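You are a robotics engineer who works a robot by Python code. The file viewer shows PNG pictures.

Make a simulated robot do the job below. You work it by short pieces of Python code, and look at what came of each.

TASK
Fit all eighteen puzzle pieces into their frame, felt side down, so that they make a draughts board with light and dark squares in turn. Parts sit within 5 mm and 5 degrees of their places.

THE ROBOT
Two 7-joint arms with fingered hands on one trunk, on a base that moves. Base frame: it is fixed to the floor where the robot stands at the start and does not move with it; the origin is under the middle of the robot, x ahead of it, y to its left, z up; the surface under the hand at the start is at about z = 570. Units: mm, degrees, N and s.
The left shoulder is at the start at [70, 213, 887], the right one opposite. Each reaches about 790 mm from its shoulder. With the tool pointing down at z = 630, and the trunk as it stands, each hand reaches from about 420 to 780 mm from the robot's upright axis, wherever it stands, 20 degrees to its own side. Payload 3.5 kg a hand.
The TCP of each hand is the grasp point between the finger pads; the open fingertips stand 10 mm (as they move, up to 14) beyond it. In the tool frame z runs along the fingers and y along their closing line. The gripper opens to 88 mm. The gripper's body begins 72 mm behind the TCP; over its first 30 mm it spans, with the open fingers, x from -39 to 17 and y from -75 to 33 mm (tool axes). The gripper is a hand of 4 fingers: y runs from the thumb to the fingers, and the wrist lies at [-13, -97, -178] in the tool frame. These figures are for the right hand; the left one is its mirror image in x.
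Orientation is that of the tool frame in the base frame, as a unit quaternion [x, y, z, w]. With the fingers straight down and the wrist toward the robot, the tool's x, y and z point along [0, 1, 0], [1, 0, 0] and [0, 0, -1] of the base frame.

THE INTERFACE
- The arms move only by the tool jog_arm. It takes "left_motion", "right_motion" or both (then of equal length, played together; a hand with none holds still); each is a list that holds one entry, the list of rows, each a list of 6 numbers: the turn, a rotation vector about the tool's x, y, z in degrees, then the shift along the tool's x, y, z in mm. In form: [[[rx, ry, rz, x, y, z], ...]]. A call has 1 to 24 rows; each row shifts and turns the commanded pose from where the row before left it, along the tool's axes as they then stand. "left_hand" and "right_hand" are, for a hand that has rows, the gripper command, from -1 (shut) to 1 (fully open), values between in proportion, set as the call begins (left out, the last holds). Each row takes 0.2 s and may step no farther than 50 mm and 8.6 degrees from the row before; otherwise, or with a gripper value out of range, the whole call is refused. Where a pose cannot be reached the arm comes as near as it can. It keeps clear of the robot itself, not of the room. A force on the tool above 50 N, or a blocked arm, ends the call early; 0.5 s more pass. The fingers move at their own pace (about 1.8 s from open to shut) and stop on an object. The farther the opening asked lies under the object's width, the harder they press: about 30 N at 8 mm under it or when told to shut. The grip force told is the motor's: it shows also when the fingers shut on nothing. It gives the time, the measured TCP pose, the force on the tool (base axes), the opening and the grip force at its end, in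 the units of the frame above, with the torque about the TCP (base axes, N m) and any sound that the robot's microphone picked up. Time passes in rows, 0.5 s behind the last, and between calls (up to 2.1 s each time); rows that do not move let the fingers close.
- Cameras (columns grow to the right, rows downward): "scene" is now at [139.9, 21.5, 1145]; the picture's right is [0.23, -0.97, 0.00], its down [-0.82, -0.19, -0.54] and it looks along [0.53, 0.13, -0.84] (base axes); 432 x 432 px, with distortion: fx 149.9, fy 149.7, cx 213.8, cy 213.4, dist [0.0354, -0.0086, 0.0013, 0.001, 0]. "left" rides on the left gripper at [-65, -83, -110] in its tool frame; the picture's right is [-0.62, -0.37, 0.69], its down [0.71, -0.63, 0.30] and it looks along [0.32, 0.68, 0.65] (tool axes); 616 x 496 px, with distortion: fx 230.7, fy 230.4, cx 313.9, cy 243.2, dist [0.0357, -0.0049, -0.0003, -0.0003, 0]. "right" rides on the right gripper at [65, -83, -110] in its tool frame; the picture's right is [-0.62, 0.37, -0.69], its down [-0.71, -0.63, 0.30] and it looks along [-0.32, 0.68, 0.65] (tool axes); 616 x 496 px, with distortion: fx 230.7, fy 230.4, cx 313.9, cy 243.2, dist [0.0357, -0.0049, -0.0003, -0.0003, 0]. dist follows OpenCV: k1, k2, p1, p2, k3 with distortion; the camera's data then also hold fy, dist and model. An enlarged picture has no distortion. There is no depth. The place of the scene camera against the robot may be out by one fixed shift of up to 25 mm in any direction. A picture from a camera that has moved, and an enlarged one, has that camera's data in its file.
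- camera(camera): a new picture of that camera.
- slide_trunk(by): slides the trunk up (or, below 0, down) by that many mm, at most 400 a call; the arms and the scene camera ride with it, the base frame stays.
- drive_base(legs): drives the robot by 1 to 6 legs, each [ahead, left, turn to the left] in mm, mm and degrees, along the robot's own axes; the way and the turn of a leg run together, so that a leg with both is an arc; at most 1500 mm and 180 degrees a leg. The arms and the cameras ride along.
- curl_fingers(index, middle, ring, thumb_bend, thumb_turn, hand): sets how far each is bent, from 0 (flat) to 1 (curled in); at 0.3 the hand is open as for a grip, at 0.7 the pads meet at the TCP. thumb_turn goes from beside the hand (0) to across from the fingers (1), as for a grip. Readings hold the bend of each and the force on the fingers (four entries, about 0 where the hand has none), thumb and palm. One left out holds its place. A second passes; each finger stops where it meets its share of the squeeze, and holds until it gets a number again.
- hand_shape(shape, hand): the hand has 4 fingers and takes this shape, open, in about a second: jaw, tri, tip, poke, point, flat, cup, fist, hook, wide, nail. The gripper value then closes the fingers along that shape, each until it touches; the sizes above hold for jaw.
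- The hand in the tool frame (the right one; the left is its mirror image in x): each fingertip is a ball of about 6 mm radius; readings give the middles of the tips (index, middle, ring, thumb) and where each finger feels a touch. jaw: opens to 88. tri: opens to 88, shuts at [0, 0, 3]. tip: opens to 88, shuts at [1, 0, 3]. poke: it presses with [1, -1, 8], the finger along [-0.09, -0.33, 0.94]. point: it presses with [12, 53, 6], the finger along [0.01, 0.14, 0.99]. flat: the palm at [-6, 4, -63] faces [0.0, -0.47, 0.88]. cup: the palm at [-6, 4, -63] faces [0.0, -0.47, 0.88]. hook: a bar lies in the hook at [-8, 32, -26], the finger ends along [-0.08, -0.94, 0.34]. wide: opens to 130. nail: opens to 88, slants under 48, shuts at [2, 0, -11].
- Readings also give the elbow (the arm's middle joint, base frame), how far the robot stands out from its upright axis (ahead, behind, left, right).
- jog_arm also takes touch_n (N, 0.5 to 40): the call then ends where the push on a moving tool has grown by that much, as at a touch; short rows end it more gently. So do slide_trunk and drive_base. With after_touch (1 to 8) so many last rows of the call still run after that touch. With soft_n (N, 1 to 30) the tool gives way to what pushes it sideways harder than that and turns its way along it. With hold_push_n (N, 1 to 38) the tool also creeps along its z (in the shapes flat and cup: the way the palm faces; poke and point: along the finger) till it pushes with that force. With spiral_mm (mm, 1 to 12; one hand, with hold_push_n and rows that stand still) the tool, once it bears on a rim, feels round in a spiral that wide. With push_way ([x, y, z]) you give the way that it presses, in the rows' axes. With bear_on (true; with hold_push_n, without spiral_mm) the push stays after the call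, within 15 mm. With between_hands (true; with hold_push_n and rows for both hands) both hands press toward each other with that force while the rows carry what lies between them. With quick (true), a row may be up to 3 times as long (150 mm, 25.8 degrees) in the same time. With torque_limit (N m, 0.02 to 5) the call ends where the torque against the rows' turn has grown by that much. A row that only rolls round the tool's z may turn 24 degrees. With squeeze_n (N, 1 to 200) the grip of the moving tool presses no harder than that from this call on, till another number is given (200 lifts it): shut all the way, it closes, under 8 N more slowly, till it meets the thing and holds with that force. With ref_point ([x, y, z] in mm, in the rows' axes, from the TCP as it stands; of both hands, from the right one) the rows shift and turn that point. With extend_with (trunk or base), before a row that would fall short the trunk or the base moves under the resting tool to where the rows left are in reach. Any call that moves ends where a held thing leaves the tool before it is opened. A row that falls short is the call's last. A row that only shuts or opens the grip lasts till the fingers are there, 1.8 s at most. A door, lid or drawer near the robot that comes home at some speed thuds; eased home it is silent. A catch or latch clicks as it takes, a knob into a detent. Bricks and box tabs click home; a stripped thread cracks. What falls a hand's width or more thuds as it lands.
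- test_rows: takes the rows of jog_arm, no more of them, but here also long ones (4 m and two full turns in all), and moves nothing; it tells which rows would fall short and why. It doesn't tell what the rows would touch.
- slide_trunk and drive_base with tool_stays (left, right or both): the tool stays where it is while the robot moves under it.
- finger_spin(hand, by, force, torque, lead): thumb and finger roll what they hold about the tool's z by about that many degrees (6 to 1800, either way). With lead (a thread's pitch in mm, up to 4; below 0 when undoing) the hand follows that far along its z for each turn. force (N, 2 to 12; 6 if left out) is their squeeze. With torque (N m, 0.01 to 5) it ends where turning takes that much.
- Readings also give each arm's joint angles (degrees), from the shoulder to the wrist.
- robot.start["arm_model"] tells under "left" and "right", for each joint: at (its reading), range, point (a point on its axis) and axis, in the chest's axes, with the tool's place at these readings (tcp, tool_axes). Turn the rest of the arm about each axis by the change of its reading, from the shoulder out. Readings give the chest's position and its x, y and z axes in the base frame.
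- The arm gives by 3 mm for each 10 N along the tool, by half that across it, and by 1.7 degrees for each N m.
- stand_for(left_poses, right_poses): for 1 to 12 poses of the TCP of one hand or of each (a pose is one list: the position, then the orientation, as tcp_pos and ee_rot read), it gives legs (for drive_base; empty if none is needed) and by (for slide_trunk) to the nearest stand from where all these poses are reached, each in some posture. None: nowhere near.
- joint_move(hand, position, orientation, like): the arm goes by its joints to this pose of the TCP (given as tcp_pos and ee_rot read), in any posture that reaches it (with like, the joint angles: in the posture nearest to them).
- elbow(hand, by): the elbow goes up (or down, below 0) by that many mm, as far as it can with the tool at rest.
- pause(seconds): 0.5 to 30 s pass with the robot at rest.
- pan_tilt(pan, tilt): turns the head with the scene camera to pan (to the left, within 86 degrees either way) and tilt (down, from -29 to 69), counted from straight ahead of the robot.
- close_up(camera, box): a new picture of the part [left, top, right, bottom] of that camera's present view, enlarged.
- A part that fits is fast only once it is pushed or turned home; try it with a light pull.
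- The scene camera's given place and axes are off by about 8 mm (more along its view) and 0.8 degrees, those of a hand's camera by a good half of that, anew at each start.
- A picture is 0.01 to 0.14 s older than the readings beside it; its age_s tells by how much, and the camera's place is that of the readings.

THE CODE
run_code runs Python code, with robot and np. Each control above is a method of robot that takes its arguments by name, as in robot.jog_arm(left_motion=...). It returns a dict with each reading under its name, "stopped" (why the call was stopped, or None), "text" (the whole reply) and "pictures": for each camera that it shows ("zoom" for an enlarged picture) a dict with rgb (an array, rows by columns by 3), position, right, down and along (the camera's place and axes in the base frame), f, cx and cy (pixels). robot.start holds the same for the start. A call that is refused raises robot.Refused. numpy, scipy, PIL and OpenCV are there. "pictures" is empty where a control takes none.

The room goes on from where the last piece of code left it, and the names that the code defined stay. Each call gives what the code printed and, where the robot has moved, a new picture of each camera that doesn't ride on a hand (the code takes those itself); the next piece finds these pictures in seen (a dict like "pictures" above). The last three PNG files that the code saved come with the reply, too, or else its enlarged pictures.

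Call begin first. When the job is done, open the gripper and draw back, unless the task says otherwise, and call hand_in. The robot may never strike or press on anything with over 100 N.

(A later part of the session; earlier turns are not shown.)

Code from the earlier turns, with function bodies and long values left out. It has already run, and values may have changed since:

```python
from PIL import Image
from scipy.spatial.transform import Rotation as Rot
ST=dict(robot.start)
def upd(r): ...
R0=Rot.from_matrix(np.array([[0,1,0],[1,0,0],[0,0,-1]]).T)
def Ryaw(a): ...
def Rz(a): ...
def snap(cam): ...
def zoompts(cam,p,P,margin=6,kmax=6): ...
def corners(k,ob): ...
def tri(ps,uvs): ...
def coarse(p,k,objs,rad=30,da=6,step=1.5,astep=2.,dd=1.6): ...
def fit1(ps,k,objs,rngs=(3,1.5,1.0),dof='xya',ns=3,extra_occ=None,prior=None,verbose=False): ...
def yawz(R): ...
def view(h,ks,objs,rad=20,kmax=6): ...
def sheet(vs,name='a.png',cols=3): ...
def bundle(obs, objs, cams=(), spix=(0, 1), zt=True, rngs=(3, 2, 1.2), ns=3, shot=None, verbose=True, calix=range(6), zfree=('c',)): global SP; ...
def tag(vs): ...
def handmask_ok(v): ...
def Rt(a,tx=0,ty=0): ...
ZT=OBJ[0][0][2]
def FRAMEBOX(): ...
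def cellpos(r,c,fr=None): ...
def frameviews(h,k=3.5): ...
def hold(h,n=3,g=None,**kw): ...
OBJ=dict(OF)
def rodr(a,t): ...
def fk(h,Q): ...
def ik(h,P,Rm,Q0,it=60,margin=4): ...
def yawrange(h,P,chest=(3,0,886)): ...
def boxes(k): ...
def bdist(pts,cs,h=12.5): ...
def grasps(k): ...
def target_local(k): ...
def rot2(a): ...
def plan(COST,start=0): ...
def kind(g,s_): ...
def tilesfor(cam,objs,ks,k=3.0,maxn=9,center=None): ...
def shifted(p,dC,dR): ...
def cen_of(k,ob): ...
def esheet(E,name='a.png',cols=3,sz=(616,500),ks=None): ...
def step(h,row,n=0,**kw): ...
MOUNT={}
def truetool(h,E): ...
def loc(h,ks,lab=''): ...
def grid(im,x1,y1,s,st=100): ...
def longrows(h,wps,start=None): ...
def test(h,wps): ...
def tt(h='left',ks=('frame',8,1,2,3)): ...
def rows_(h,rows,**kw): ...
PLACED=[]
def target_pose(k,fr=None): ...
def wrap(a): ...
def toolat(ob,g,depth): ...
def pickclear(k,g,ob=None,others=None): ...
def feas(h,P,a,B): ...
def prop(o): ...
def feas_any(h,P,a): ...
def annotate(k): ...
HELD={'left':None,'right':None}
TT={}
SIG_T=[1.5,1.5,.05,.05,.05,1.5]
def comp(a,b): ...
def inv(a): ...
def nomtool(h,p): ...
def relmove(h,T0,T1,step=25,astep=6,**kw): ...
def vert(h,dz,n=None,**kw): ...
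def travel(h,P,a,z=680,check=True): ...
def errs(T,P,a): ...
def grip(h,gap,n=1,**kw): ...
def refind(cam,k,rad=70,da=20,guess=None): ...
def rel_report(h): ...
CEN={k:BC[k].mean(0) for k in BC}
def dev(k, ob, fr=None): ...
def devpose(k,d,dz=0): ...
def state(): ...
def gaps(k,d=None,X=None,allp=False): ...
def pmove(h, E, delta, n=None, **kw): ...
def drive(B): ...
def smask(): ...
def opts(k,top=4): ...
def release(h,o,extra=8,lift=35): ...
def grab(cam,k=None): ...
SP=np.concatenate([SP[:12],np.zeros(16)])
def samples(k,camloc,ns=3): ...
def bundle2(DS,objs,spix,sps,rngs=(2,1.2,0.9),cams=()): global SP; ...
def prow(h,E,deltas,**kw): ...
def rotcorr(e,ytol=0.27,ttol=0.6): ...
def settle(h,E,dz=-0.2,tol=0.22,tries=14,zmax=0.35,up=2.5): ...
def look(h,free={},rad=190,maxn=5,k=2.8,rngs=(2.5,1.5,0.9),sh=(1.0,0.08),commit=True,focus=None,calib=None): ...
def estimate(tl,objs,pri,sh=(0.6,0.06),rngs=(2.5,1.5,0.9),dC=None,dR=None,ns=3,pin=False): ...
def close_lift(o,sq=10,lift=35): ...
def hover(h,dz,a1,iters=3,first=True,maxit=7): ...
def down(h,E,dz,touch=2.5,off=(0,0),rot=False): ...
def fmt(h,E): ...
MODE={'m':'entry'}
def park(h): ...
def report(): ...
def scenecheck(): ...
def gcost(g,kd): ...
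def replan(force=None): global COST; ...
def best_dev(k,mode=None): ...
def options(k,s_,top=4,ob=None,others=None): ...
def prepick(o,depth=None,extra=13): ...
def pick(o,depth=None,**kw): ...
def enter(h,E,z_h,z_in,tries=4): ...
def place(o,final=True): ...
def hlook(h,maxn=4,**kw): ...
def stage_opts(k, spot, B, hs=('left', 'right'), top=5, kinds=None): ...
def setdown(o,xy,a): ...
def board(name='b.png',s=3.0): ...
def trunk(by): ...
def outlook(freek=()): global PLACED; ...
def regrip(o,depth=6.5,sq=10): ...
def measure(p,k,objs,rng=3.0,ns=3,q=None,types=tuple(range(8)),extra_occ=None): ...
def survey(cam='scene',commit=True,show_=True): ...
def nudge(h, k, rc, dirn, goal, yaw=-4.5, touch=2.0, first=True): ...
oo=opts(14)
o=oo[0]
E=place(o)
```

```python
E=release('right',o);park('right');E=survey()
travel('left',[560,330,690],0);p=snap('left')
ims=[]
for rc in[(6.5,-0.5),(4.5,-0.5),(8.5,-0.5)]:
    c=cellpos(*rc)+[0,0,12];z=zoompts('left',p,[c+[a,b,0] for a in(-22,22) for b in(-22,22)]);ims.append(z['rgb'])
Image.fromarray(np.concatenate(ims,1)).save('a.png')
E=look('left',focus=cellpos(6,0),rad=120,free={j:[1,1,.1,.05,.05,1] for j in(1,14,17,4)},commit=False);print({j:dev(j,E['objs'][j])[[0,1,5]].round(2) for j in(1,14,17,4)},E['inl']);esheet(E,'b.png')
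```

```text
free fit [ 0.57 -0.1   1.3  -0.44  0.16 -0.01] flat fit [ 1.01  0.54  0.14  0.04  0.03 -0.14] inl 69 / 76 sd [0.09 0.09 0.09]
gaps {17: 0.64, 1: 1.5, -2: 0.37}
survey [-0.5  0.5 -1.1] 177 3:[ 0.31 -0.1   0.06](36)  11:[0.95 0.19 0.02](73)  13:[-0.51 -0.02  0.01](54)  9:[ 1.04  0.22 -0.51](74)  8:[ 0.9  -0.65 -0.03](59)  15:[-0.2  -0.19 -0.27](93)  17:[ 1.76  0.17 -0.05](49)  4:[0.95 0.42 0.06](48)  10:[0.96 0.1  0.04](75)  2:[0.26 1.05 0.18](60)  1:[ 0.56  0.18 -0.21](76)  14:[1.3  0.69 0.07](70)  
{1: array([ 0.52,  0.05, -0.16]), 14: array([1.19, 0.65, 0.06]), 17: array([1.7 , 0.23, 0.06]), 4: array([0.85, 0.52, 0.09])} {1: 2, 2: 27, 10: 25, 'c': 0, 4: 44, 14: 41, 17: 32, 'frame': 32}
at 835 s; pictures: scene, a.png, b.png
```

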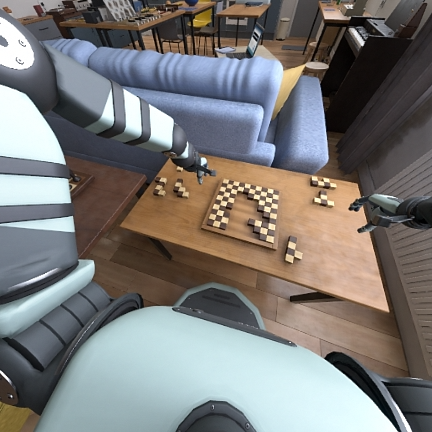

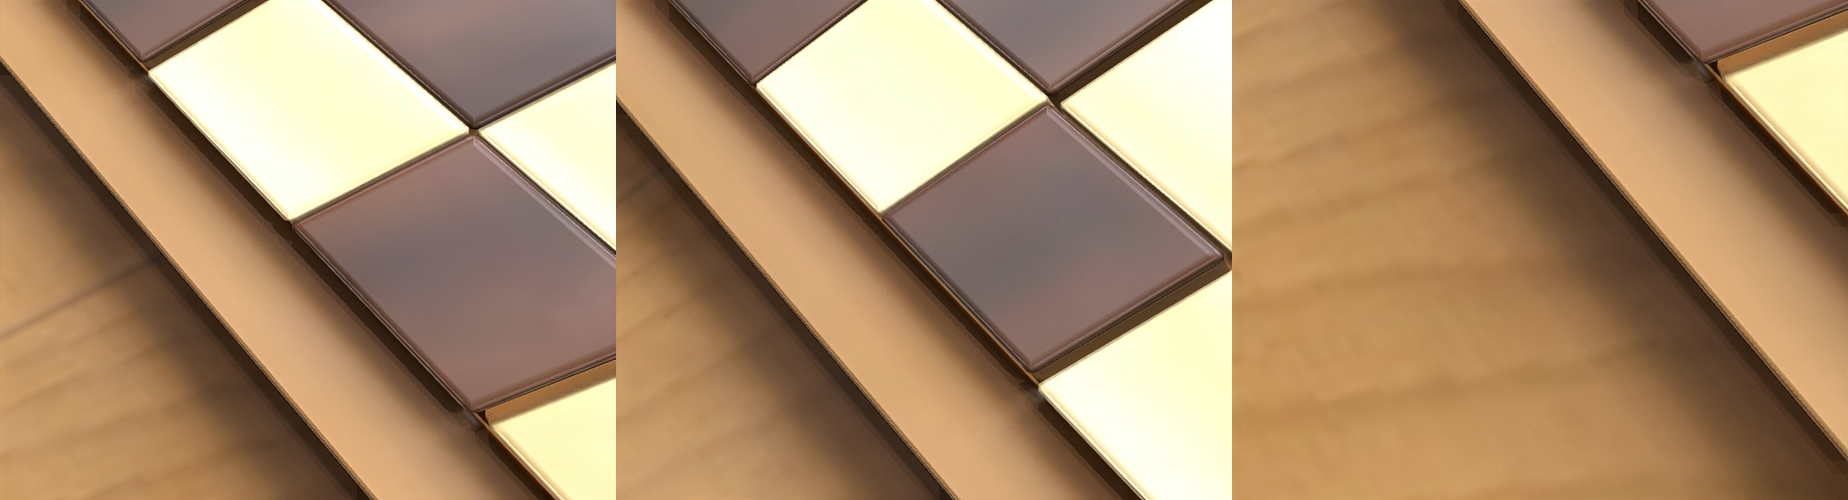

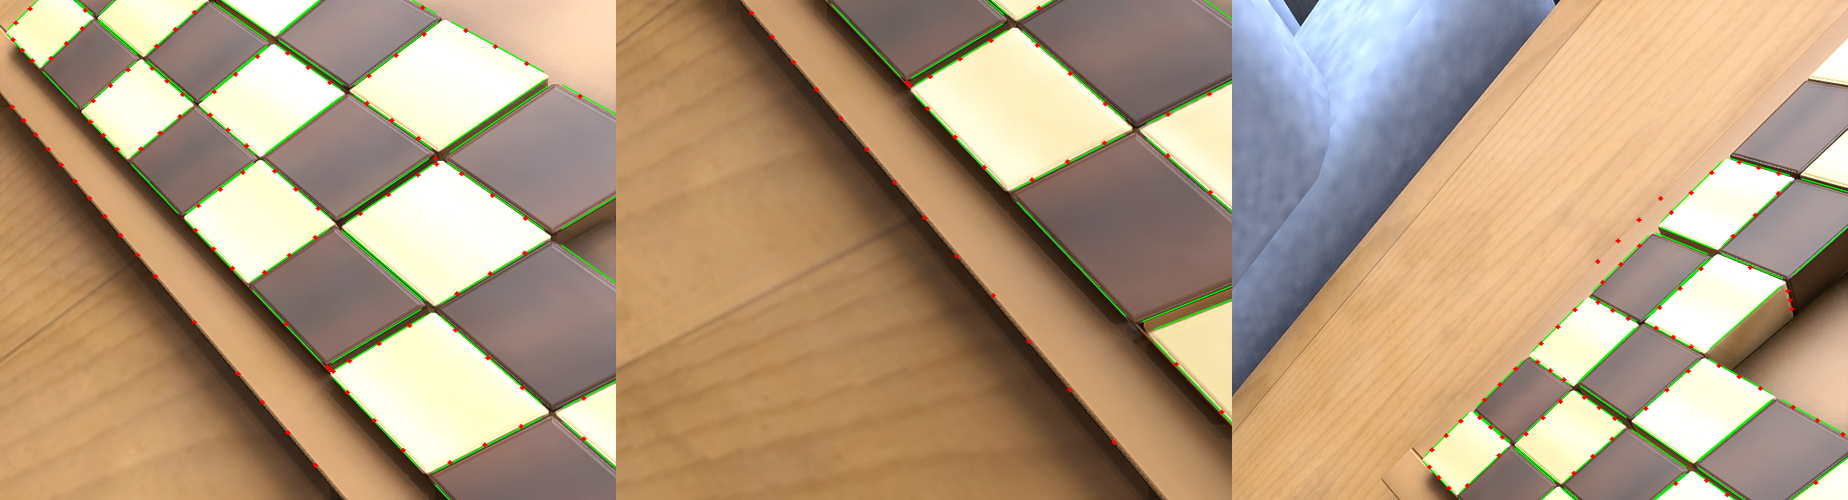

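```python
GREF={'left':None,'right':None}
def close_lift(o,sq=10,lift=35):
    h,g=o['h'],o['g'];k=g['k']
    E=look(h,free={k:SIG_T},rngs=(2,1.3,.9),maxn=4,rad=190,calib=k)
    HELD[h]=(k,comp(inv(TT[h]),OBJ[k]));rel_report(h);Gl=np.array([*g['c'],15.])
    z0=(HELD[h][1][1].apply(Gl)+HELD[h][1][0])[2]
    r=hold(h,4,-1,squeeze_n=sq)
    r=vert(h,8,n=2);r=vert(h,lift-8)
    if r['stopped']:print(r['stopped'])
    E=look(h,maxn=2,rngs=(5,3,2,1));rel_report(h);z1=(HELD[h][1][1].apply(Gl)+HELD[h][1][0])[2]
    GREF[h]=(Gl,z1);print('inl',E['inl'][k],'/',E['tot'][k],'grip z %.2f -> %.2f'%(z0,z1))
    if E['inl'][k]<20 or ST[h+'_finger_gap']<g['w']-8:esheet(E);raise RuntimeError('grip doubtful')
    return E
def hlook(h,maxn=4,**kw):
    k,old=HELD[h];E=look(h,maxn=maxn,rad=170,**kw)
    for j in PLACED:
        if E['inl'].get(j,0)>=25:
            d0=dev(j,OBJ[j]);d1=dev(j,E['objs'][j]);s=E['sd'][j][[0,1,5]];K=np.clip(0.2**2/(0.2**2+(2*s)**2),0,.4)
            df=(d1-d0)[[0,1,5]]
            if abs(df).max()>0.45:K=np.ones(3);print('   (piece %s moved by %s)'%(j,df.round(2)))
            OBJ[j]=devpose(j,d0[[0,1,5]]+K*df)
    new=HELD[h][1];E['slip']=0
    if GREF[h] is not None:
        Gl,zr=GREF[h];Gt=new[1].apply(Gl)+new[0];v=cen_of(k,new)-MOUNT[h][0];dz=Gt[2]-zr;E['slip']=dz
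        if abs(dz)<2.2:new=(new[0]-v/v[2]*dz*0.8,new[1])
    dr=(new[1]*old[1].inv()).as_rotvec();dc=cen_of(k,new)-cen_of(k,old)
    big=np.linalg.norm(dc)>0.6 or np.degrees(np.linalg.norm(dr))>0.9
    K=1.0 if big else 0.6;r=Rot.from_rotvec(K*dr);c=cen_of(k,old)
    HELD[h]=(k,(c+K*dc+r.apply(old[0]-c),r*old[1]));OBJ[k]=E['objs'][k]=comp(E['T'],HELD[h][1])
    E['dev']=dev(k,E['objs'][k]);return E
def fmt(h,E):
    k=HELD[h][0];M=(R0*HELD[h][1][1]).as_matrix()
    return 'dev %s gaps %s inl %d F %s hand %s sl %.1f'%(E['dev'].round(2),gaps(k,E['dev'][[0,1,5]]),E['inl'][k],ST[h+'_ft_force'],np.array([*(M[:2,2]*57.3),np.degrees(np.arctan2(M[1,0],M[0,0]))]).round(1),E.get('slip',0))
def nudge(h,k,rc,dirn,goal,yaw=-4.5,touch=1.8):
    fr=OBJ['frame'];dirn=np.array(dirn,float);dw=fr[1].apply([*dirn,0])
    if ST[h+'_shape']!='tip':upd(robot.hand_shape(shape='tip',hand=h));grip(h,6,n=2)
    face=fr[1].apply([(4.5-rc[0])*26,(4.5-rc[1])*26,0])+fr[0]+0.5*dw;face[2]=ZT+SP[10]+18-4+3
    arm=np.array([(4.5-rc[0])*26,(4.5-rc[1])*26])-CEN[k]
    def cur():c=dev(k,OBJ[k]);return (c[:2]+np.radians(c[5])*np.array([-arm[1],arm[0]]))@dirn
    alongy=abs(Ryaw(yaw).apply([0,1,0])@dw)>.7;rad=15.5 if alongy else 6.3
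    P=face+dw*(cur()-rad-5)
    travel(h,P+[0,0,22],yaw,z=635)
    E=look(h,maxn=3,rad=150);relmove(h,E['T'],(P+[0,0,14],Ryaw(yaw)));E=look(h,maxn=3,rad=150)
    r=relmove(h,E['T'],(P,Ryaw(yaw)),step=3.5,touch_n=2.5)
    if r['stopped']:vert(h,20);raise RuntimeError('touch going down')
    for i in range(6):
        E=look(h,free={k:[1.5,1.5,.1,.05,.05,.8]},maxn=4,rad=150,rngs=(3,2,1.3,.9),commit=False)
        if E['inl'][k]>=12:OBJ[k]=devpose(k,dev(k,E['objs'][k])[[0,1,5]])
        now=cur();tip=(E['T'][0]-face)@dw+rad
        print('  nudge',k,'face at %.2f'%now,'tip at %.1f'%tip,'inl',E['inl'][k],'F',ST[h+'_ft_force'],r['stopped'] and 'touch')
        if now>goal-0.3 or r['stopped'] or tip>goal+1.5:break
        d=max(0.8,goal-0.6-tip);n=int(np.ceil(d/1.0))
        v=E['T'][1].inv().apply(dw*d/n);r=rows_(h,[[0,0,0,*v]]*n,touch_n=touch)
    v=E['T'][1].inv().apply(-dw*3);rows_(h,[[0,0,0,*v]]);vert(h,25)
    return E
park('left')
E=nudge('right',3,(5.5,7.8),(1,0),1.2,yaw=85.5)
E=nudge('right',8,(6.5,7.8),(-1,0),0.3,yaw=85.5)
E=nudge('right',9,(3.05,6.5),(0,-1),0.4,yaw=85.5)
park('right');E2=survey();outlook();Image.fromarray(E['p']['rgb']).save('a.png')
```

```text
nudge 3 face at 0.35 tip at -3.5 inl 48 F [0.7, 0.0, 0.7] None
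  nudge 3 face at 0.40 tip at -0.3 inl 52 F [0.4, 0.3, 0.8] None
  nudge 3 face at 1.25 tip at 1.3 inl 35 F [-1.2, 1.1, 0.1] None
  nudge 8 face at -0.61 tip at -4.9 inl 85 F [1.4, 0.9, -0.1] None
  nudge 8 face at -0.00 tip at -0.6 inl 88 F [0.6, 0.1, -0.2] None
  nudge 8 face at 1.17 tip at 0.5 inl 98 F [0.0, 0.4, 0.5] None
  nudge 9 face at -0.45 tip at -5.3 inl 108 F [0.1, 0.8, 0.5] None
  nudge 9 face at 1.61 tip at -0.6 inl 94 F [-0.2, 0.4, 1.2] None
survey [-0.4  0.4 -0.9] 181 3:[ 1.04 -0.68 -0.11](32)!  11:[0.88 0.2  0.01](75)  13:[ 0.17 -0.35  0.12](53)!  9:[ 0.49 -0.88  0.68](76)  8:[-0.68 -0.26  0.59](58)  15:[-0.54 -0.05  0.15](91)  17:[ 1.74  0.13 -0.07](48)  4:[0.91 0.4  0.07](52)  10:[0.89 0.05 0.03](81)  2:[0.2  0.99 0.17](57)  1:[ 0.56  0.19 -0.21](76)  14:[1.29 0.7  0.06](69)  
   0 [ 0.42  0.09 -0.2 ] {1: 1.09, 5: 1.09, 6: 0.98, 12: 0.9, 14: 1.56, 15: 1.21}
   5 [ 0.59  0.08 -0.07] {0: 1.09, 6: 0.88, 10: 0.98, 11: 0.84, 14: 1.55, 17: 1.04}
   6 [ 0.35 -0.19 -0.36] {0: 0.98, 5: 0.88, 7: 0.93, 11: 1.46, 15: 1.56}
   7 [-0.  -0.3 -0.4] {3: 1.18, 6: 0.93, 8: 0.81, 9: 0.74, 15: 1.29}
   12 [ 0.21  0.13 -0.1 ] {0: 0.9, 1: 0.97, 16: 1.09, -2: 1.21}
   16 [-0.11  0.05 -0.19] {12: 1.09, 15: 0.65, -2: 0.72}
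at 869 s; pictures: scene, a.png
```

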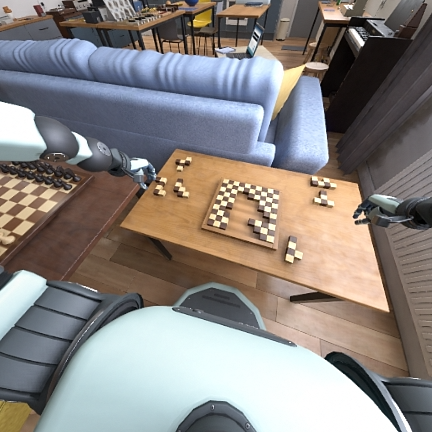

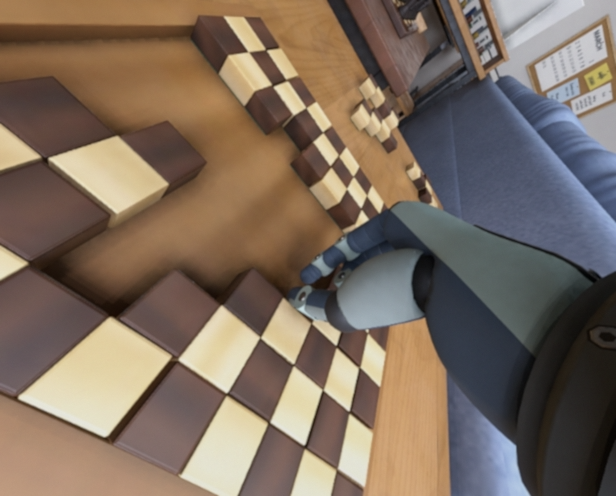

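```python
oo=opts(12);o=oo[0]
drive((90,120))
E=pick(o);vert('right',50);drive((-5,205))
print(test('right',[(o['P1']+[0,0,60],Ryaw(o['a1']+20)),(o['P1'],Ryaw(o['a1']))])['text'][:300])
E=place(o);esheet(E)
```

```text
right full cost 0.31 w 25 m 3.7 off 14 0 yaw 85->-5 cl 54 both ([(110, 20)], [(0, 100), (0, 200), (-60, 100), (-60, 200)])
   right full cost 0.37 w 25 m 6.7 off 17 0 yaw 85->-5 cl 51 both ([(110, 20)], [(0, 100), (0, 200), (-60, 100), (-60, 200)])
   right full cost 0.84 w 25 m 3.7 off -14 0 yaw -95->175 cl 57 both ([(110, 100), (110, 200)], [(0, 200)])
   right full cost 0.90 w 25 m 6.7 off -17 0 yaw -95->175 cl 54 both ([(110, 100), (110, 200)], [(0, 200)])
drive None [92.4, 120.7, -0.2] [91.9, 118.8, 887.4]
pick err [ -1.21   0.14 -34.26   0.02  -0.01  -0.22] inl 113 / 113
pick err [  0.32   0.37 -14.65   0.1   -0.04  -0.15] inl 97 / 97
pick err [-0.12 -0.42  0.5   0.02 -0.03 -0.16] inl 97 / 97
view bias [-0.18 -0.2   0.3 ] [-0.13  0.08 -0.07]
in hand: cen [14.4  -0.27  5.13] tilt [-0.02  0.08] yaw -90.12 gap 37.6 gf 0.0 [0.0, 0.1, 0.0, 0.0, 0.1, 0.1]
in hand: cen [14.24 -1.    5.39] tilt [0.62 1.4 ] yaw -88.56 gap 20.1 gf 9.9 [6.2, 3.8, 0.0, 0.0, 10.0, 0.0]
inl 96 / 97 grip z -0.89 -> -0.96
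drive None [-3.5, 204.2, -0.3] [-3.7, 202.6, 887.2]
every row is in reach
right fingertips at the last pose, as now bent (base frame): [[450.0, 159.0, 594.0], [449.0, 145.0, 595.0], [429.0, 132.0, 653.0], [417.0, 155.0, 596.0]]
 hover dev [-0.86  1.08 29.03 -2.61 -0.73  0.15] gaps {1: -0.15, -2: 0.07} inl 139 F [-0.9, 0.3, -0.4] hand [ -0.8   2.6 -88.5] sl 0.3
 hover dev [ 0.74 -0.99 20.39 -0.92 -0.31 -1.88] gaps {1: 1.07, -2: 1.85} inl 109 F [1.0, -1.0, -0.9] hand [ -1.    2.7 -90.1] sl 0.4
 hover dev [ 0.23  0.48 20.69  0.08 -0.42 -0.46] gaps {1: 0.63, -2: 1.26} inl 112 F [0.6, -0.1, 0.2] hand [ -1.    2.7 -90.1] sl 0.4
 hover dev [-0.19 -0.07 20.8   0.03 -0.31  0.06] gaps {1: 1.09, -2: 0.78} inl 114 F [0.4, 0.9, -0.5] hand [ -1.    2.7 -90.1] sl 0.4
goal [ 0.26 -0.52 -0.14] mean [ 0.1  -0.37 20.61] gaps at goal {1: 1.66, -2: 1.27}
to 14.0: dev [-0.56  0.05 13.14 -0.6  -0.43  1.8 ] gaps {1: -0.13, -2: -0.43} inl 121 F [-0.3, -1.2, 0.4] hand [ -1.1   3.3 -88.3] sl 0.2
to 11.5: dev [ 0.92 -0.48 11.17 -0.79 -0.34  0.14] gaps {1: 1.53, -2: 1.85} inl 115 F [1.2, -0.9, 0.3] hand [ -1.1   3.4 -88.2] sl 0.3
to 5.5: dev [ 0.21 -0.13  6.27 -0.85 -0.3   0.18] gaps {1: 1.21, -2: 1.12} inl 144 F [0.1, -0.1, -0.1] hand [ -1.    3.4 -88.2] sl 0.1
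to 1.5: dev [-0.33  0.96  1.76 -0.24 -0.26  0.19] gaps {1: 0.13, -2: 0.58} inl 76 F [-0.5, 0.4, -0.7] hand [ -1.    3.5 -88.2] sl 0.3
 try 0 dev [ 0.23  1.32 -0.04  0.06  0.29 -0.54] gaps {1: -0.03, -2: 1.26} inl 75 F [-1.1, 0.4, 1.8] hand [ -0.4   3.2 -89. ] sl -0.1
 try 1 dev [ 0.25  0.91  0.59  0.38  0.38 -0.87] gaps {1: 0.25, -2: 1.3} inl 78 F [0.3, -0.4, 0.2] hand [ -0.3   2.9 -89.3] sl 0.2
 try 2 dev [-0.27  0.2   0.21  0.15  0.18 -0.9 ] gaps {1: 0.96, -2: 0.78} inl 81 F [-0.2, -0.5, -0.3] hand [ -0.4   3.5 -90.1] sl 0.2
 try 3 dev [1.06 0.77 0.07 0.04 0.33 0.35] gaps {1: 0.72, -2: 1.89} inl 82 F [0.1, 1.2, 0.2] hand [ -0.3   3.4 -89.7] sl 0.0
 try 4 dev [ 0.07  1.18 -0.12  0.01  0.29  0.29] gaps {1: 0.4, -2: 0.93} inl 78 F [0.3, 0.1, 2.8] hand [ -0.4   3.4 -89.3] sl -0.0
accepted
at 902 s; pictures: scene, a.png
```

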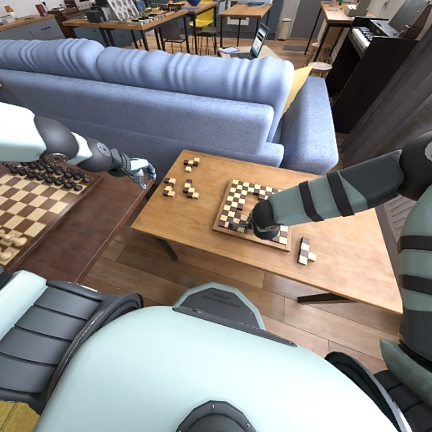

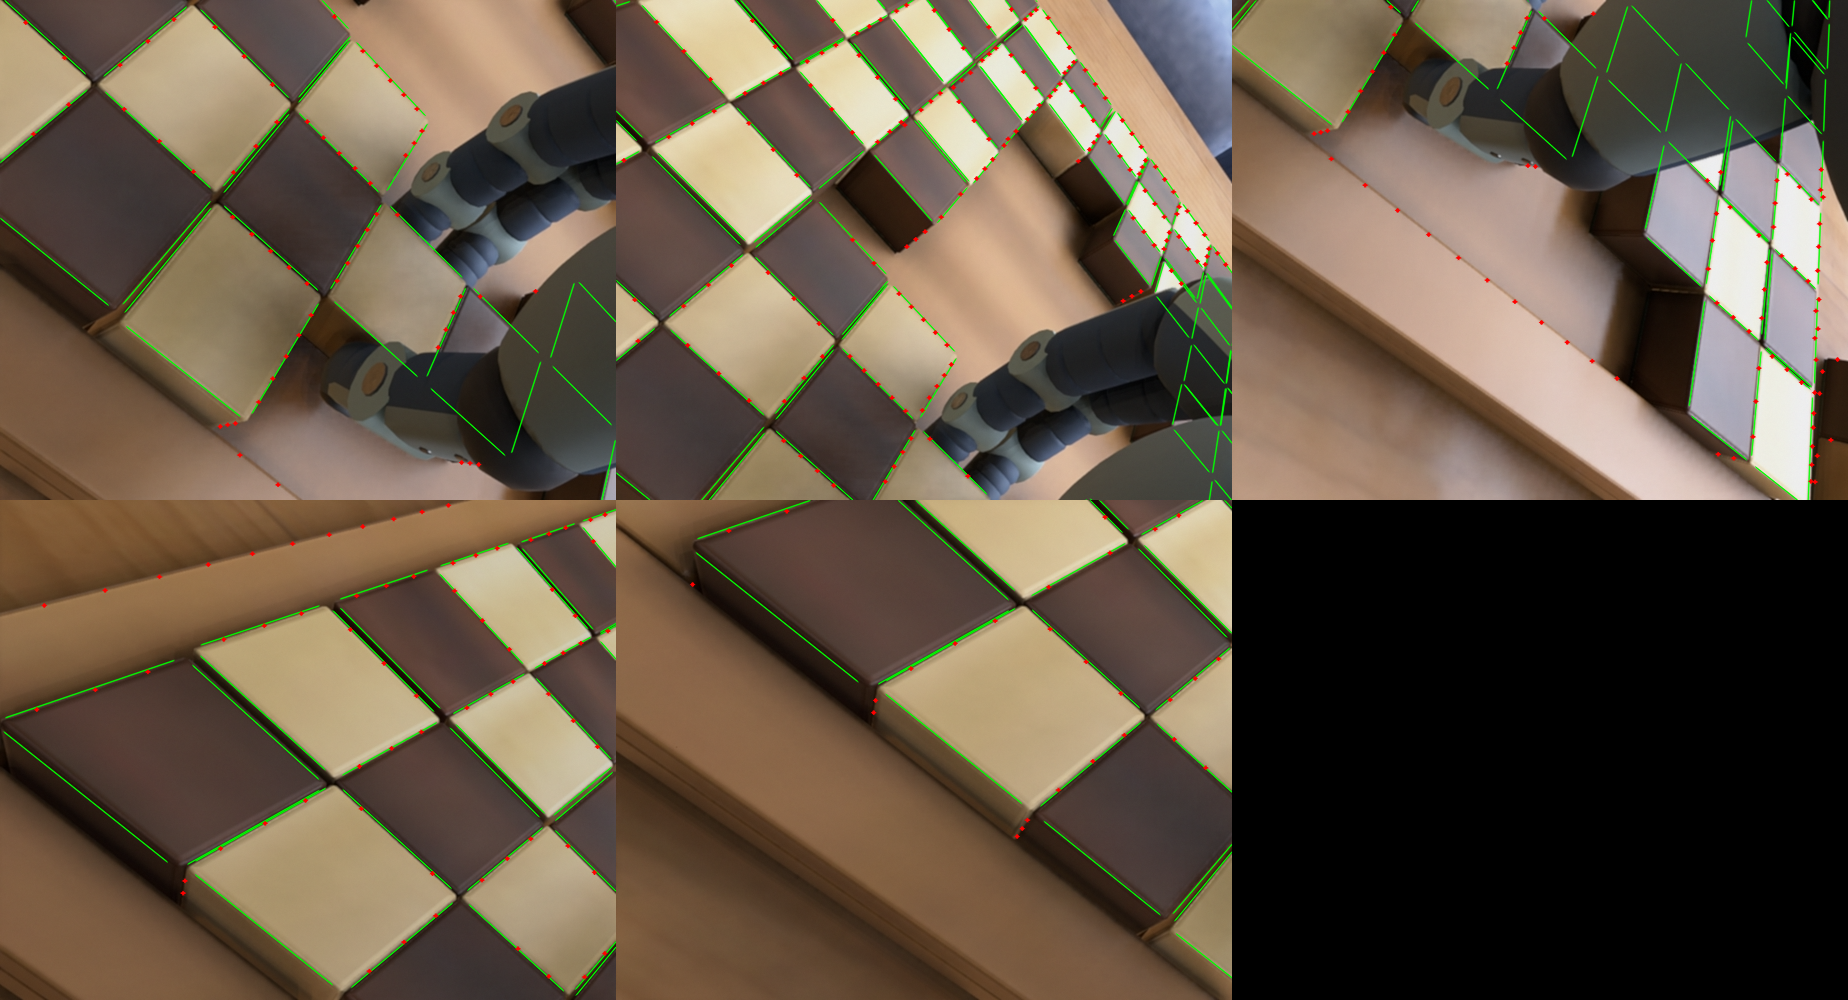

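```python
E=release('right',o);park('right');E=survey();outlook()
oo=opts(16,6)
```

```text
free fit [-0.06  0.82 -0.19  0.07  0.1   0.52] flat fit [-0.12  0.83 -0.07  0.03  0.03  0.52] inl 63 / 63 sd [0.08 0.1  0.07]
gaps {1: 0.6, -2: 0.63}
survey [-0.2  0.5 -1.3] 168 3:[ 1.   -0.59 -0.1 ](41)  11:[ 0.91  0.31 -0.  ](73)  13:[ 0.18 -0.34  0.17](54)  9:[ 0.52 -0.83  0.68](78)  8:[-0.69 -0.26  0.49](58)  15:[-0.47  0.03  0.13](99)  17:[ 1.78  0.18 -0.11](47)  4:[0.96 0.5  0.14](50)  10:[0.9  0.11 0.17](85)  2:[0.2  1.06 0.19](56)  1:[ 0.73  0.7  -0.11](74)  14:[1.42 0.81 0.2 ](78)  12:[-0.11  1.    0.62](113)  
   0 [ 0.53  0.44 -0.35] {1: 1.03, 5: 0.99, 6: 1.05, 12: 0.85, 14: 1.3, 15: 1.41}
   5 [ 0.7   0.2  -0.12] {0: 0.99, 6: 0.87, 10: 0.86, 11: 0.75, 14: 1.53, 17: 0.94}
   6 [ 0.39 -0.03 -0.47] {0: 1.05, 5: 0.87, 7: 0.95, 11: 1.48, 15: 1.64}
   7 [ 0.01 -0.22 -0.41] {3: 1.18, 6: 0.95, 8: 0.95, 9: 0.78, 15: 1.38}
   16 [-0.18  0.37 -0.16] {12: 0.91, 15: 0.57, -2: 0.68}
   left drop cost 1.58 w 51 m 3.2 off 10 -8 yaw -102->-5 cl 17 both [(-60, 0)]
   right drop cost 1.58 w 51 m 3.2 off 10 -8 yaw -102->-5 cl 17 both [(0, 200), (-60, 100), (-60, 200)]
   right drop cost 1.74 w 51 m 5.5 off -5 8 yaw 78->175 cl 17 both [(0, 200), (-60, 200)]
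   right drop cost 1.79 w 51 m 3.5 off -3 8 yaw 78->175 cl 17 both [(0, 200), (-60, 200)]
   right drop cost 2.12 w 25 m 3.0 off 12 -5 yaw 78->175 cl 19 both [(0, 200), (-60, 200)]
   left drop cost 2.28 w 25 m 3.7 off -20 5 yaw -102->-5 cl 21 both [(0, 100), (-60, 0), (-60, 100)]
at 909 s; pictures: scene, 3858_zoom.png, 3859_zoom.png, 3860_zoom.png
```

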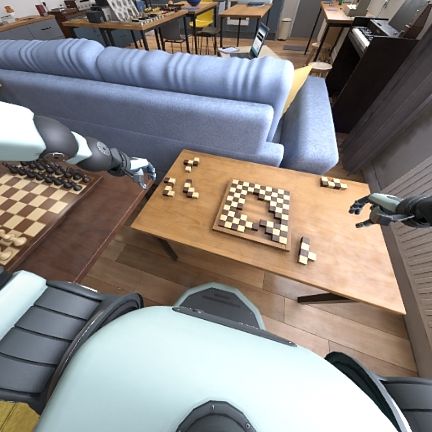

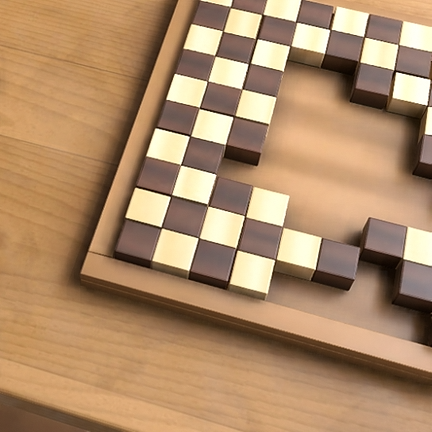

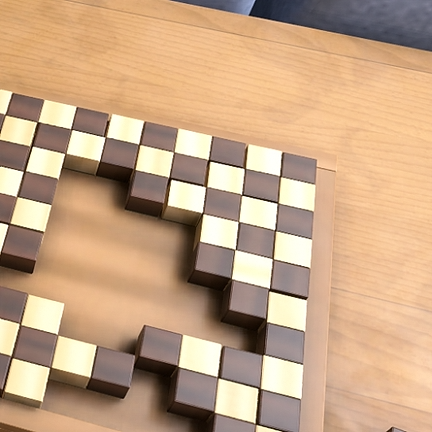

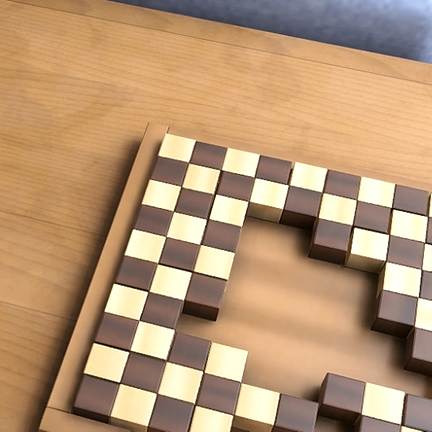

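```python
import inspect
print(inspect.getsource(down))
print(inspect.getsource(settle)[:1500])
replan()
oo=opts(16,6)
```

```text
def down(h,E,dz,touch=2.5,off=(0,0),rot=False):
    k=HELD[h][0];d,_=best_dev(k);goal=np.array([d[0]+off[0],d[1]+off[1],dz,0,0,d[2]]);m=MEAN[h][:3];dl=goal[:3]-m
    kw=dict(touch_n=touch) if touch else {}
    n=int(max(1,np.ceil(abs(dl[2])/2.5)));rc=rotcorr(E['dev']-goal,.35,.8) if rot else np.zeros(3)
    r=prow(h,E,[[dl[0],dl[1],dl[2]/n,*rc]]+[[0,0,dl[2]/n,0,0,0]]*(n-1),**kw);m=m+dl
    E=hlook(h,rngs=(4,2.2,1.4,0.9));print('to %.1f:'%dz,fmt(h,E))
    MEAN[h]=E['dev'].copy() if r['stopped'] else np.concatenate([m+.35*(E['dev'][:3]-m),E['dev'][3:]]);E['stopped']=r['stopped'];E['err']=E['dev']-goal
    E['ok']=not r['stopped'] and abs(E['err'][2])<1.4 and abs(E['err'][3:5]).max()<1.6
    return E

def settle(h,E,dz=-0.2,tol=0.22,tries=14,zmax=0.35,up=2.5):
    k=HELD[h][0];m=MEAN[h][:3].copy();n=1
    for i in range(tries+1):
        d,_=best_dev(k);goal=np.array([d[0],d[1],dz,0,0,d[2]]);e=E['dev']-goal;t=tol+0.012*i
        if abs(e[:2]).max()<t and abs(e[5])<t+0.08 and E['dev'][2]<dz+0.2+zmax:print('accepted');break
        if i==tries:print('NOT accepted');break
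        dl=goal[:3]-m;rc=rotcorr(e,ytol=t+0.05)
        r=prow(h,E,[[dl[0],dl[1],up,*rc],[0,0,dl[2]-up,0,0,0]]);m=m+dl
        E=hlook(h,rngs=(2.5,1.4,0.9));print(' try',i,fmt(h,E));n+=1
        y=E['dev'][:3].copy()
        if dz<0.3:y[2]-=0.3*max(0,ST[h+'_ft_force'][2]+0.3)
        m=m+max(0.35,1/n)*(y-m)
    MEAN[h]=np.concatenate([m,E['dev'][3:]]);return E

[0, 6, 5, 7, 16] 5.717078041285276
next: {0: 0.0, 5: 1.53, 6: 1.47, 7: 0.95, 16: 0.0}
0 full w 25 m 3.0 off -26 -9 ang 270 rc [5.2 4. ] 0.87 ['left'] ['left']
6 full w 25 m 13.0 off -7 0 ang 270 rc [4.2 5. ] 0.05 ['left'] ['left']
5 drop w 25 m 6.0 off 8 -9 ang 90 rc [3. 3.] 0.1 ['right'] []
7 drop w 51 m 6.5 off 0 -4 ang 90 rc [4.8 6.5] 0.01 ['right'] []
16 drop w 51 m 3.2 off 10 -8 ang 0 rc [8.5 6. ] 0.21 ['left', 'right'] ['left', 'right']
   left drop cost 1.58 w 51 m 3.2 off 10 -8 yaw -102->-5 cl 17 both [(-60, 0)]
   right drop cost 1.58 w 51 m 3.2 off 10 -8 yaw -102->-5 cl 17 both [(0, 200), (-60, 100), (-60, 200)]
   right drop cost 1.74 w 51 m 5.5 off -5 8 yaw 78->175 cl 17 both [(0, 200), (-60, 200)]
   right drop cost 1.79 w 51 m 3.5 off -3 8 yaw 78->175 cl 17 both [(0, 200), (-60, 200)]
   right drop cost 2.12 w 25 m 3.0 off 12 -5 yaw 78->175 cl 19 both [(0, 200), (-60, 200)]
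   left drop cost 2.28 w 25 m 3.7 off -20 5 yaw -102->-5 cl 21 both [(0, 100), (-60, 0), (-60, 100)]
at 909 s; pictures: none, as the robot has not moved
```

```python
o=oo[1];E=pick(o);esheet(E)
```

```text
pick err [ -1.34  -0.7  -30.9    0.39   0.09  -0.  ] inl 77 / 78
pick err [  0.18  -0.04 -16.06  -0.05  -0.1    0.03] inl 73 / 74
pick err [ 0.41 -0.92  0.03 -0.17 -0.1   0.03] inl 69 / 72
  err [ 0.38  0.55  0.21 -0.08 -0.03  0.01]
view bias [0.19 0.22 0.34] [ 0.32 -0.22  0.07]
in hand: cen [10.69 -8.41  8.92] tilt [-0.04 -0.14] yaw 90.01 gap 66.3 gf 0.1 [0.0, 0.1, 0.0, 0.1, 0.0, 0.1]
in hand: cen [11.01 -9.36  9.17] tilt [ 0.4  -0.12] yaw 89.64 gap 44.7 gf 9.5 [4.7, 4.5, 0.1, 0.0, 9.2, 0.0]
inl 57 / 57 grip z 2.94 -> 3.24
at 923 s; pictures: scene, a.png
```

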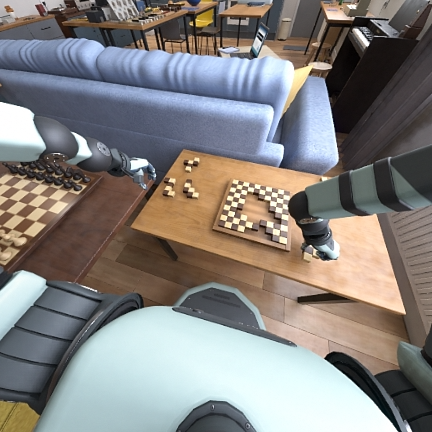

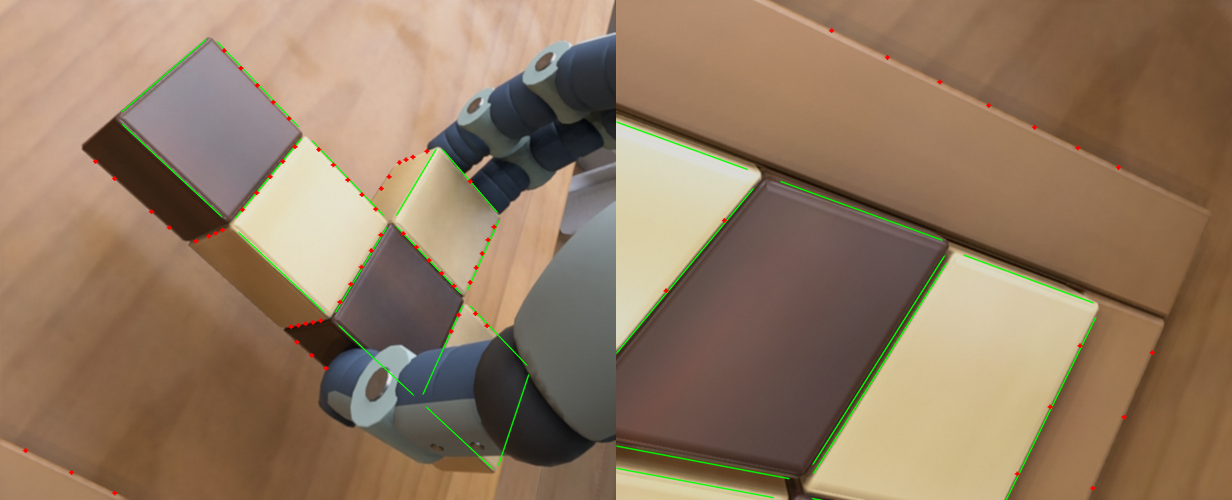

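```python
E=place(o);esheet(E)
```

```text
hover dev [ 1.39 -2.34 27.41 -1.24 -5.14 -0.89] gaps {15: -1.89, 12: -1.35, -2: 1.64} inl 162 F [0.4, 0.0, -0.7] hand [-5.   1.2 89.2] sl -1.8
 hover dev [-2.41  1.51 22.25  1.1   3.01  0.71] gaps {15: 2.26, 12: 0.17, -2: -2.07} inl 184 F [-0.4, 0.4, -1.2] hand [-0.8 -0.1 90.2] sl -0.5
 hover dev [-0.74 -0.   20.3   0.38  1.02  0.05] gaps {15: 0.98, 12: 1.62, -2: 0.21} inl 177 F [0.1, 0.2, 0.0] hand [-0.5  0.  90.1] sl -0.3
 hover dev [-0.81  0.16 19.74 -0.1   0.38  0.  ] gaps {15: 1.12, 12: 1.52, -2: 0.19} inl 167 F [0.6, 0.6, -0.4] hand [-0.4  0.1 90. ] sl -0.3
goal [-0.66  0.42 -0.13] mean [-0.72  0.33 20.23] gaps at goal {15: 0.99, 12: 1.22, -2: 0.23}
to 14.0: dev [-0.24  1.17 14.09  0.07  0.42  0.03] gaps {15: 0.59, 12: 0.52, -2: 0.74} inl 180 F [-0.3, -0.6, -0.7] hand [-0.3 -0.  90.1] sl -0.6
 try 0 dev [ 0.97  0.15 11.69  0.17  0.39  0.08] gaps {15: -0.53, 12: -0.01, -2: 1.89} inl 193 F [0.4, -0.4, -0.1] hand [-0.4 -0.  90.2] sl -0.6
 try 1 dev [ 0.35 -0.16 11.47  0.14  0.43  0.11] gaps {15: 0.14, 12: 0.67, -2: 1.25} inl 173 F [-0.2, 0.4, 0.3] hand [-0.4 -0.1 90.2] sl -0.7
 try 2 dev [ 0.06  0.02 11.81  0.14  0.37  0.15] gaps {15: 0.45, 12: 1.01, -2: 0.92} inl 176 F [-0.2, -0.4, 0.6] hand [-0.4 -0.1 90.2] sl -0.7
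 try 3 dev [ 0.45  0.94 11.59  0.12  0.42  0.11] gaps {15: 0.13, 12: 0.61, -2: 1.34} inl 174 F [-1.1, 0.5, 0.4] hand [-0.4 -0.1 90.2] sl -0.7
 try 4 dev [-0.41  0.45 11.83  0.08  0.45  0.11] gaps {15: 1.03, 12: 1.23, -2: 0.49} inl 169 F [-0.3, 1.0, -0.6] hand [-0.3 -0.  90.2] sl -0.7
 try 5 dev [-0.25  0.45 11.07  0.06  0.47  0.11] gaps {15: 0.86, 12: 1.2, -2: 0.65} inl 173 F [0.7, 0.0, -1.0] hand [-0.3 -0.  90.2] sl -0.7
 try 6 dev [-0.19  1.22 11.19 -0.18  0.39  0.  ] gaps {15: 0.91, 12: 0.42, -2: 0.8} inl 157 F [-0.8, 0.1, -0.5] hand [-0.4  0.2 90.1] sl -0.8
 try 7 dev [-0.81  1.06 11.42 -0.28  0.36 -0.01] gaps {15: 1.55, 12: 0.58, -2: 0.18} inl 188 F [-0.1, 0.1, -0.7] hand [-0.4  0.3 90.1] sl -0.8
NOT accepted
at 938 s; pictures: scene, a.png
```

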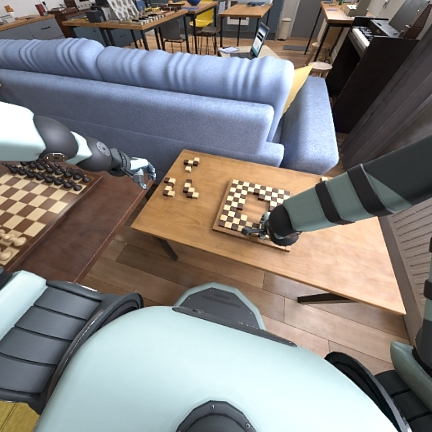

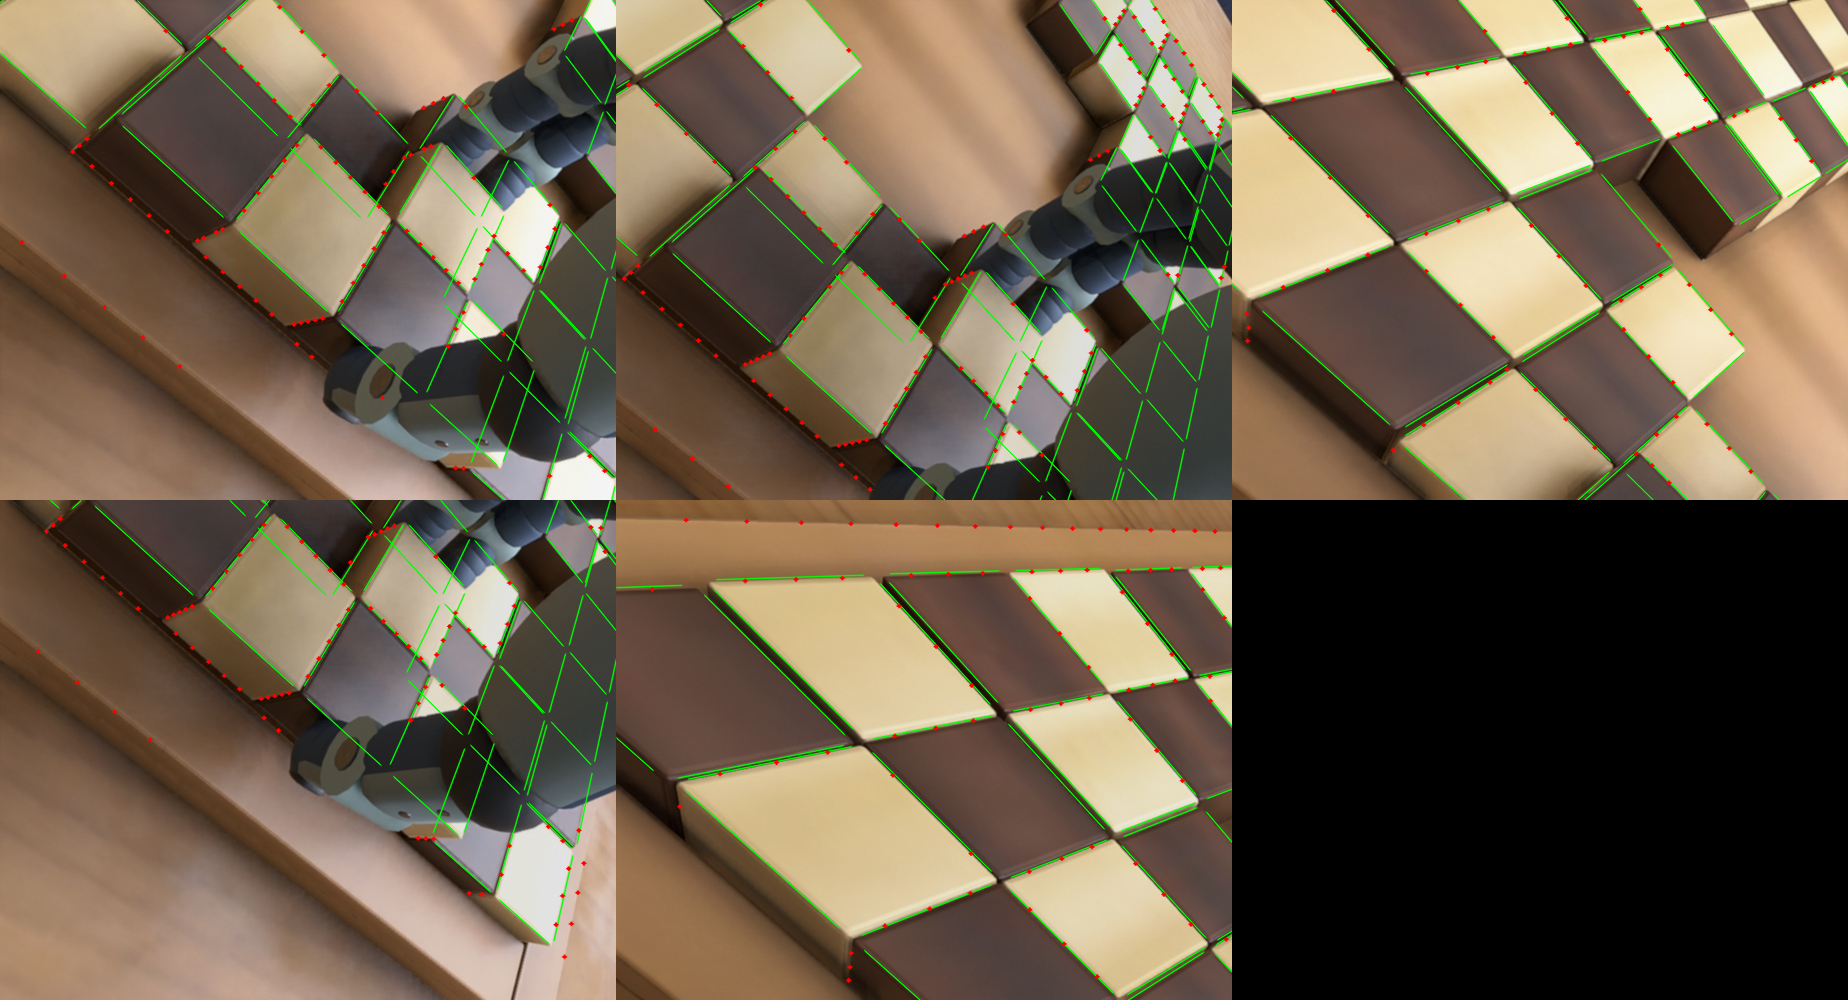

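```python
print(MODE,best_dev(16))
E=settle(o['h'],E,dz=11.6,zmax=0.4,tol=0.33,tries=8)
```

```text
{'m': 'rim'} (array([ 0.172,  0.427, -0.116]), array([[ 0.569,  0.376, -0.365],
       [ 0.882,  0.754,  0.022],
       [ 0.204,  1.044,  0.183],
       [ 1.031, -0.614, -0.124],
       [ 0.943,  0.473,  0.115],
       [ 0.689,  0.18 , -0.078],
       [ 0.426, -0.038, -0.371],
       [ 0.12 , -0.22 , -0.324],
       [-0.729, -0.284,  0.512],
       [ 0.6  , -0.741,  0.723],
       [ 0.947,  0.086,  0.111],
       [ 0.927,  0.322, -0.076],
       [-0.012,  0.979,  0.498],
       [ 0.18 , -0.31 ,  0.144],
       [ 1.442,  0.688, -0.208],
       [-0.269,  0.028, -0.03 ],
       [ 0.172,  0.427, -0.116],
       [ 1.802,  0.195, -0.052]]))
 try 0 dev [-1.05 -0.03 10.96 -0.27  0.27  0.01] gaps {15: 0.91, 12: 1.72, -2: -0.06} inl 194 F [-1.4, -0.3, 0.4] hand [-0.5  0.3 90.1] sl -0.8
 try 1 dev [ 0.35 -0.13 11.69 -0.31  0.22 -0.03] gaps {15: 0.4, 12: 0.59, -2: 1.33} inl 172 F [0.5, -1.2, -0.8] hand [-0.6  0.3 90.1] sl -0.7
 try 2 dev [ 0.4   0.68 11.87 -0.32  0.14 -0.01] gaps {15: 0.34, 12: 0.58, -2: 1.39} inl 176 F [-0.7, 0.7, 0.6] hand [-0.6  0.4 90.1] sl -0.7
accepted
at 940 s; pictures: scene, 4025_zoom.png, 4026_zoom.png, 4027_zoom.png
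```

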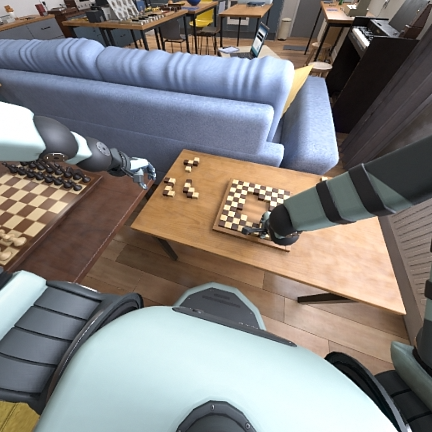

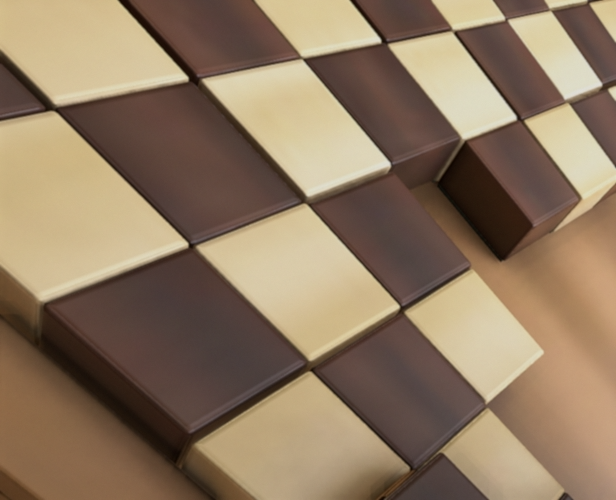

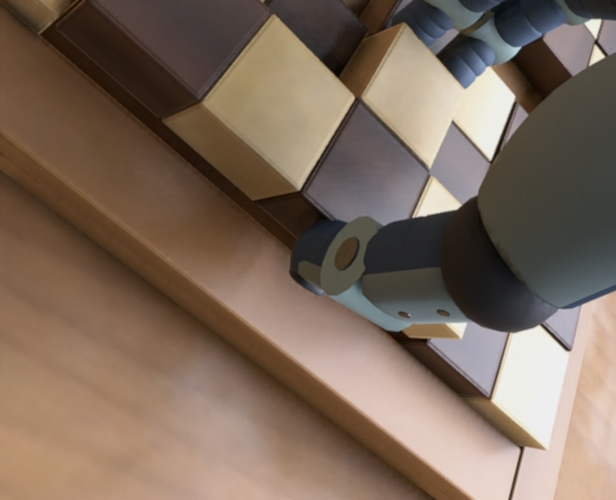

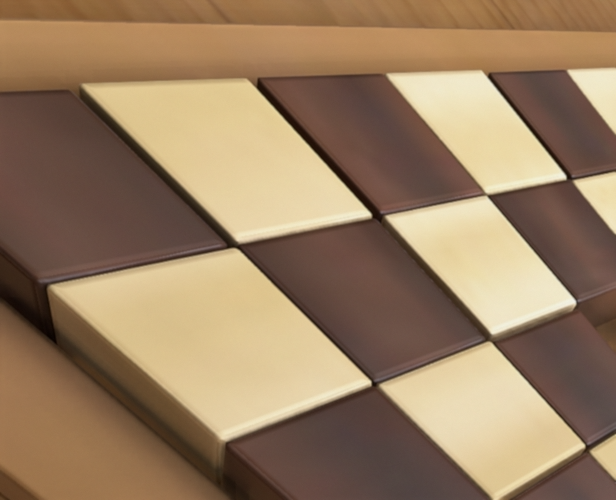

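```python
E=release(o['h'],o);esheet(E)
```

```text
free fit [-0.36 -0.24  0.83  0.55  0.15 -0.16] flat fit [-0.04 -0.53  0.14  0.01  0.02 -0.29] inl 92 / 94 sd [0.07 0.11 0.08]
gaps {15: 0.29, 12: 0.77, -2: 0.72}
at 943 s; pictures: scene, a.png
```

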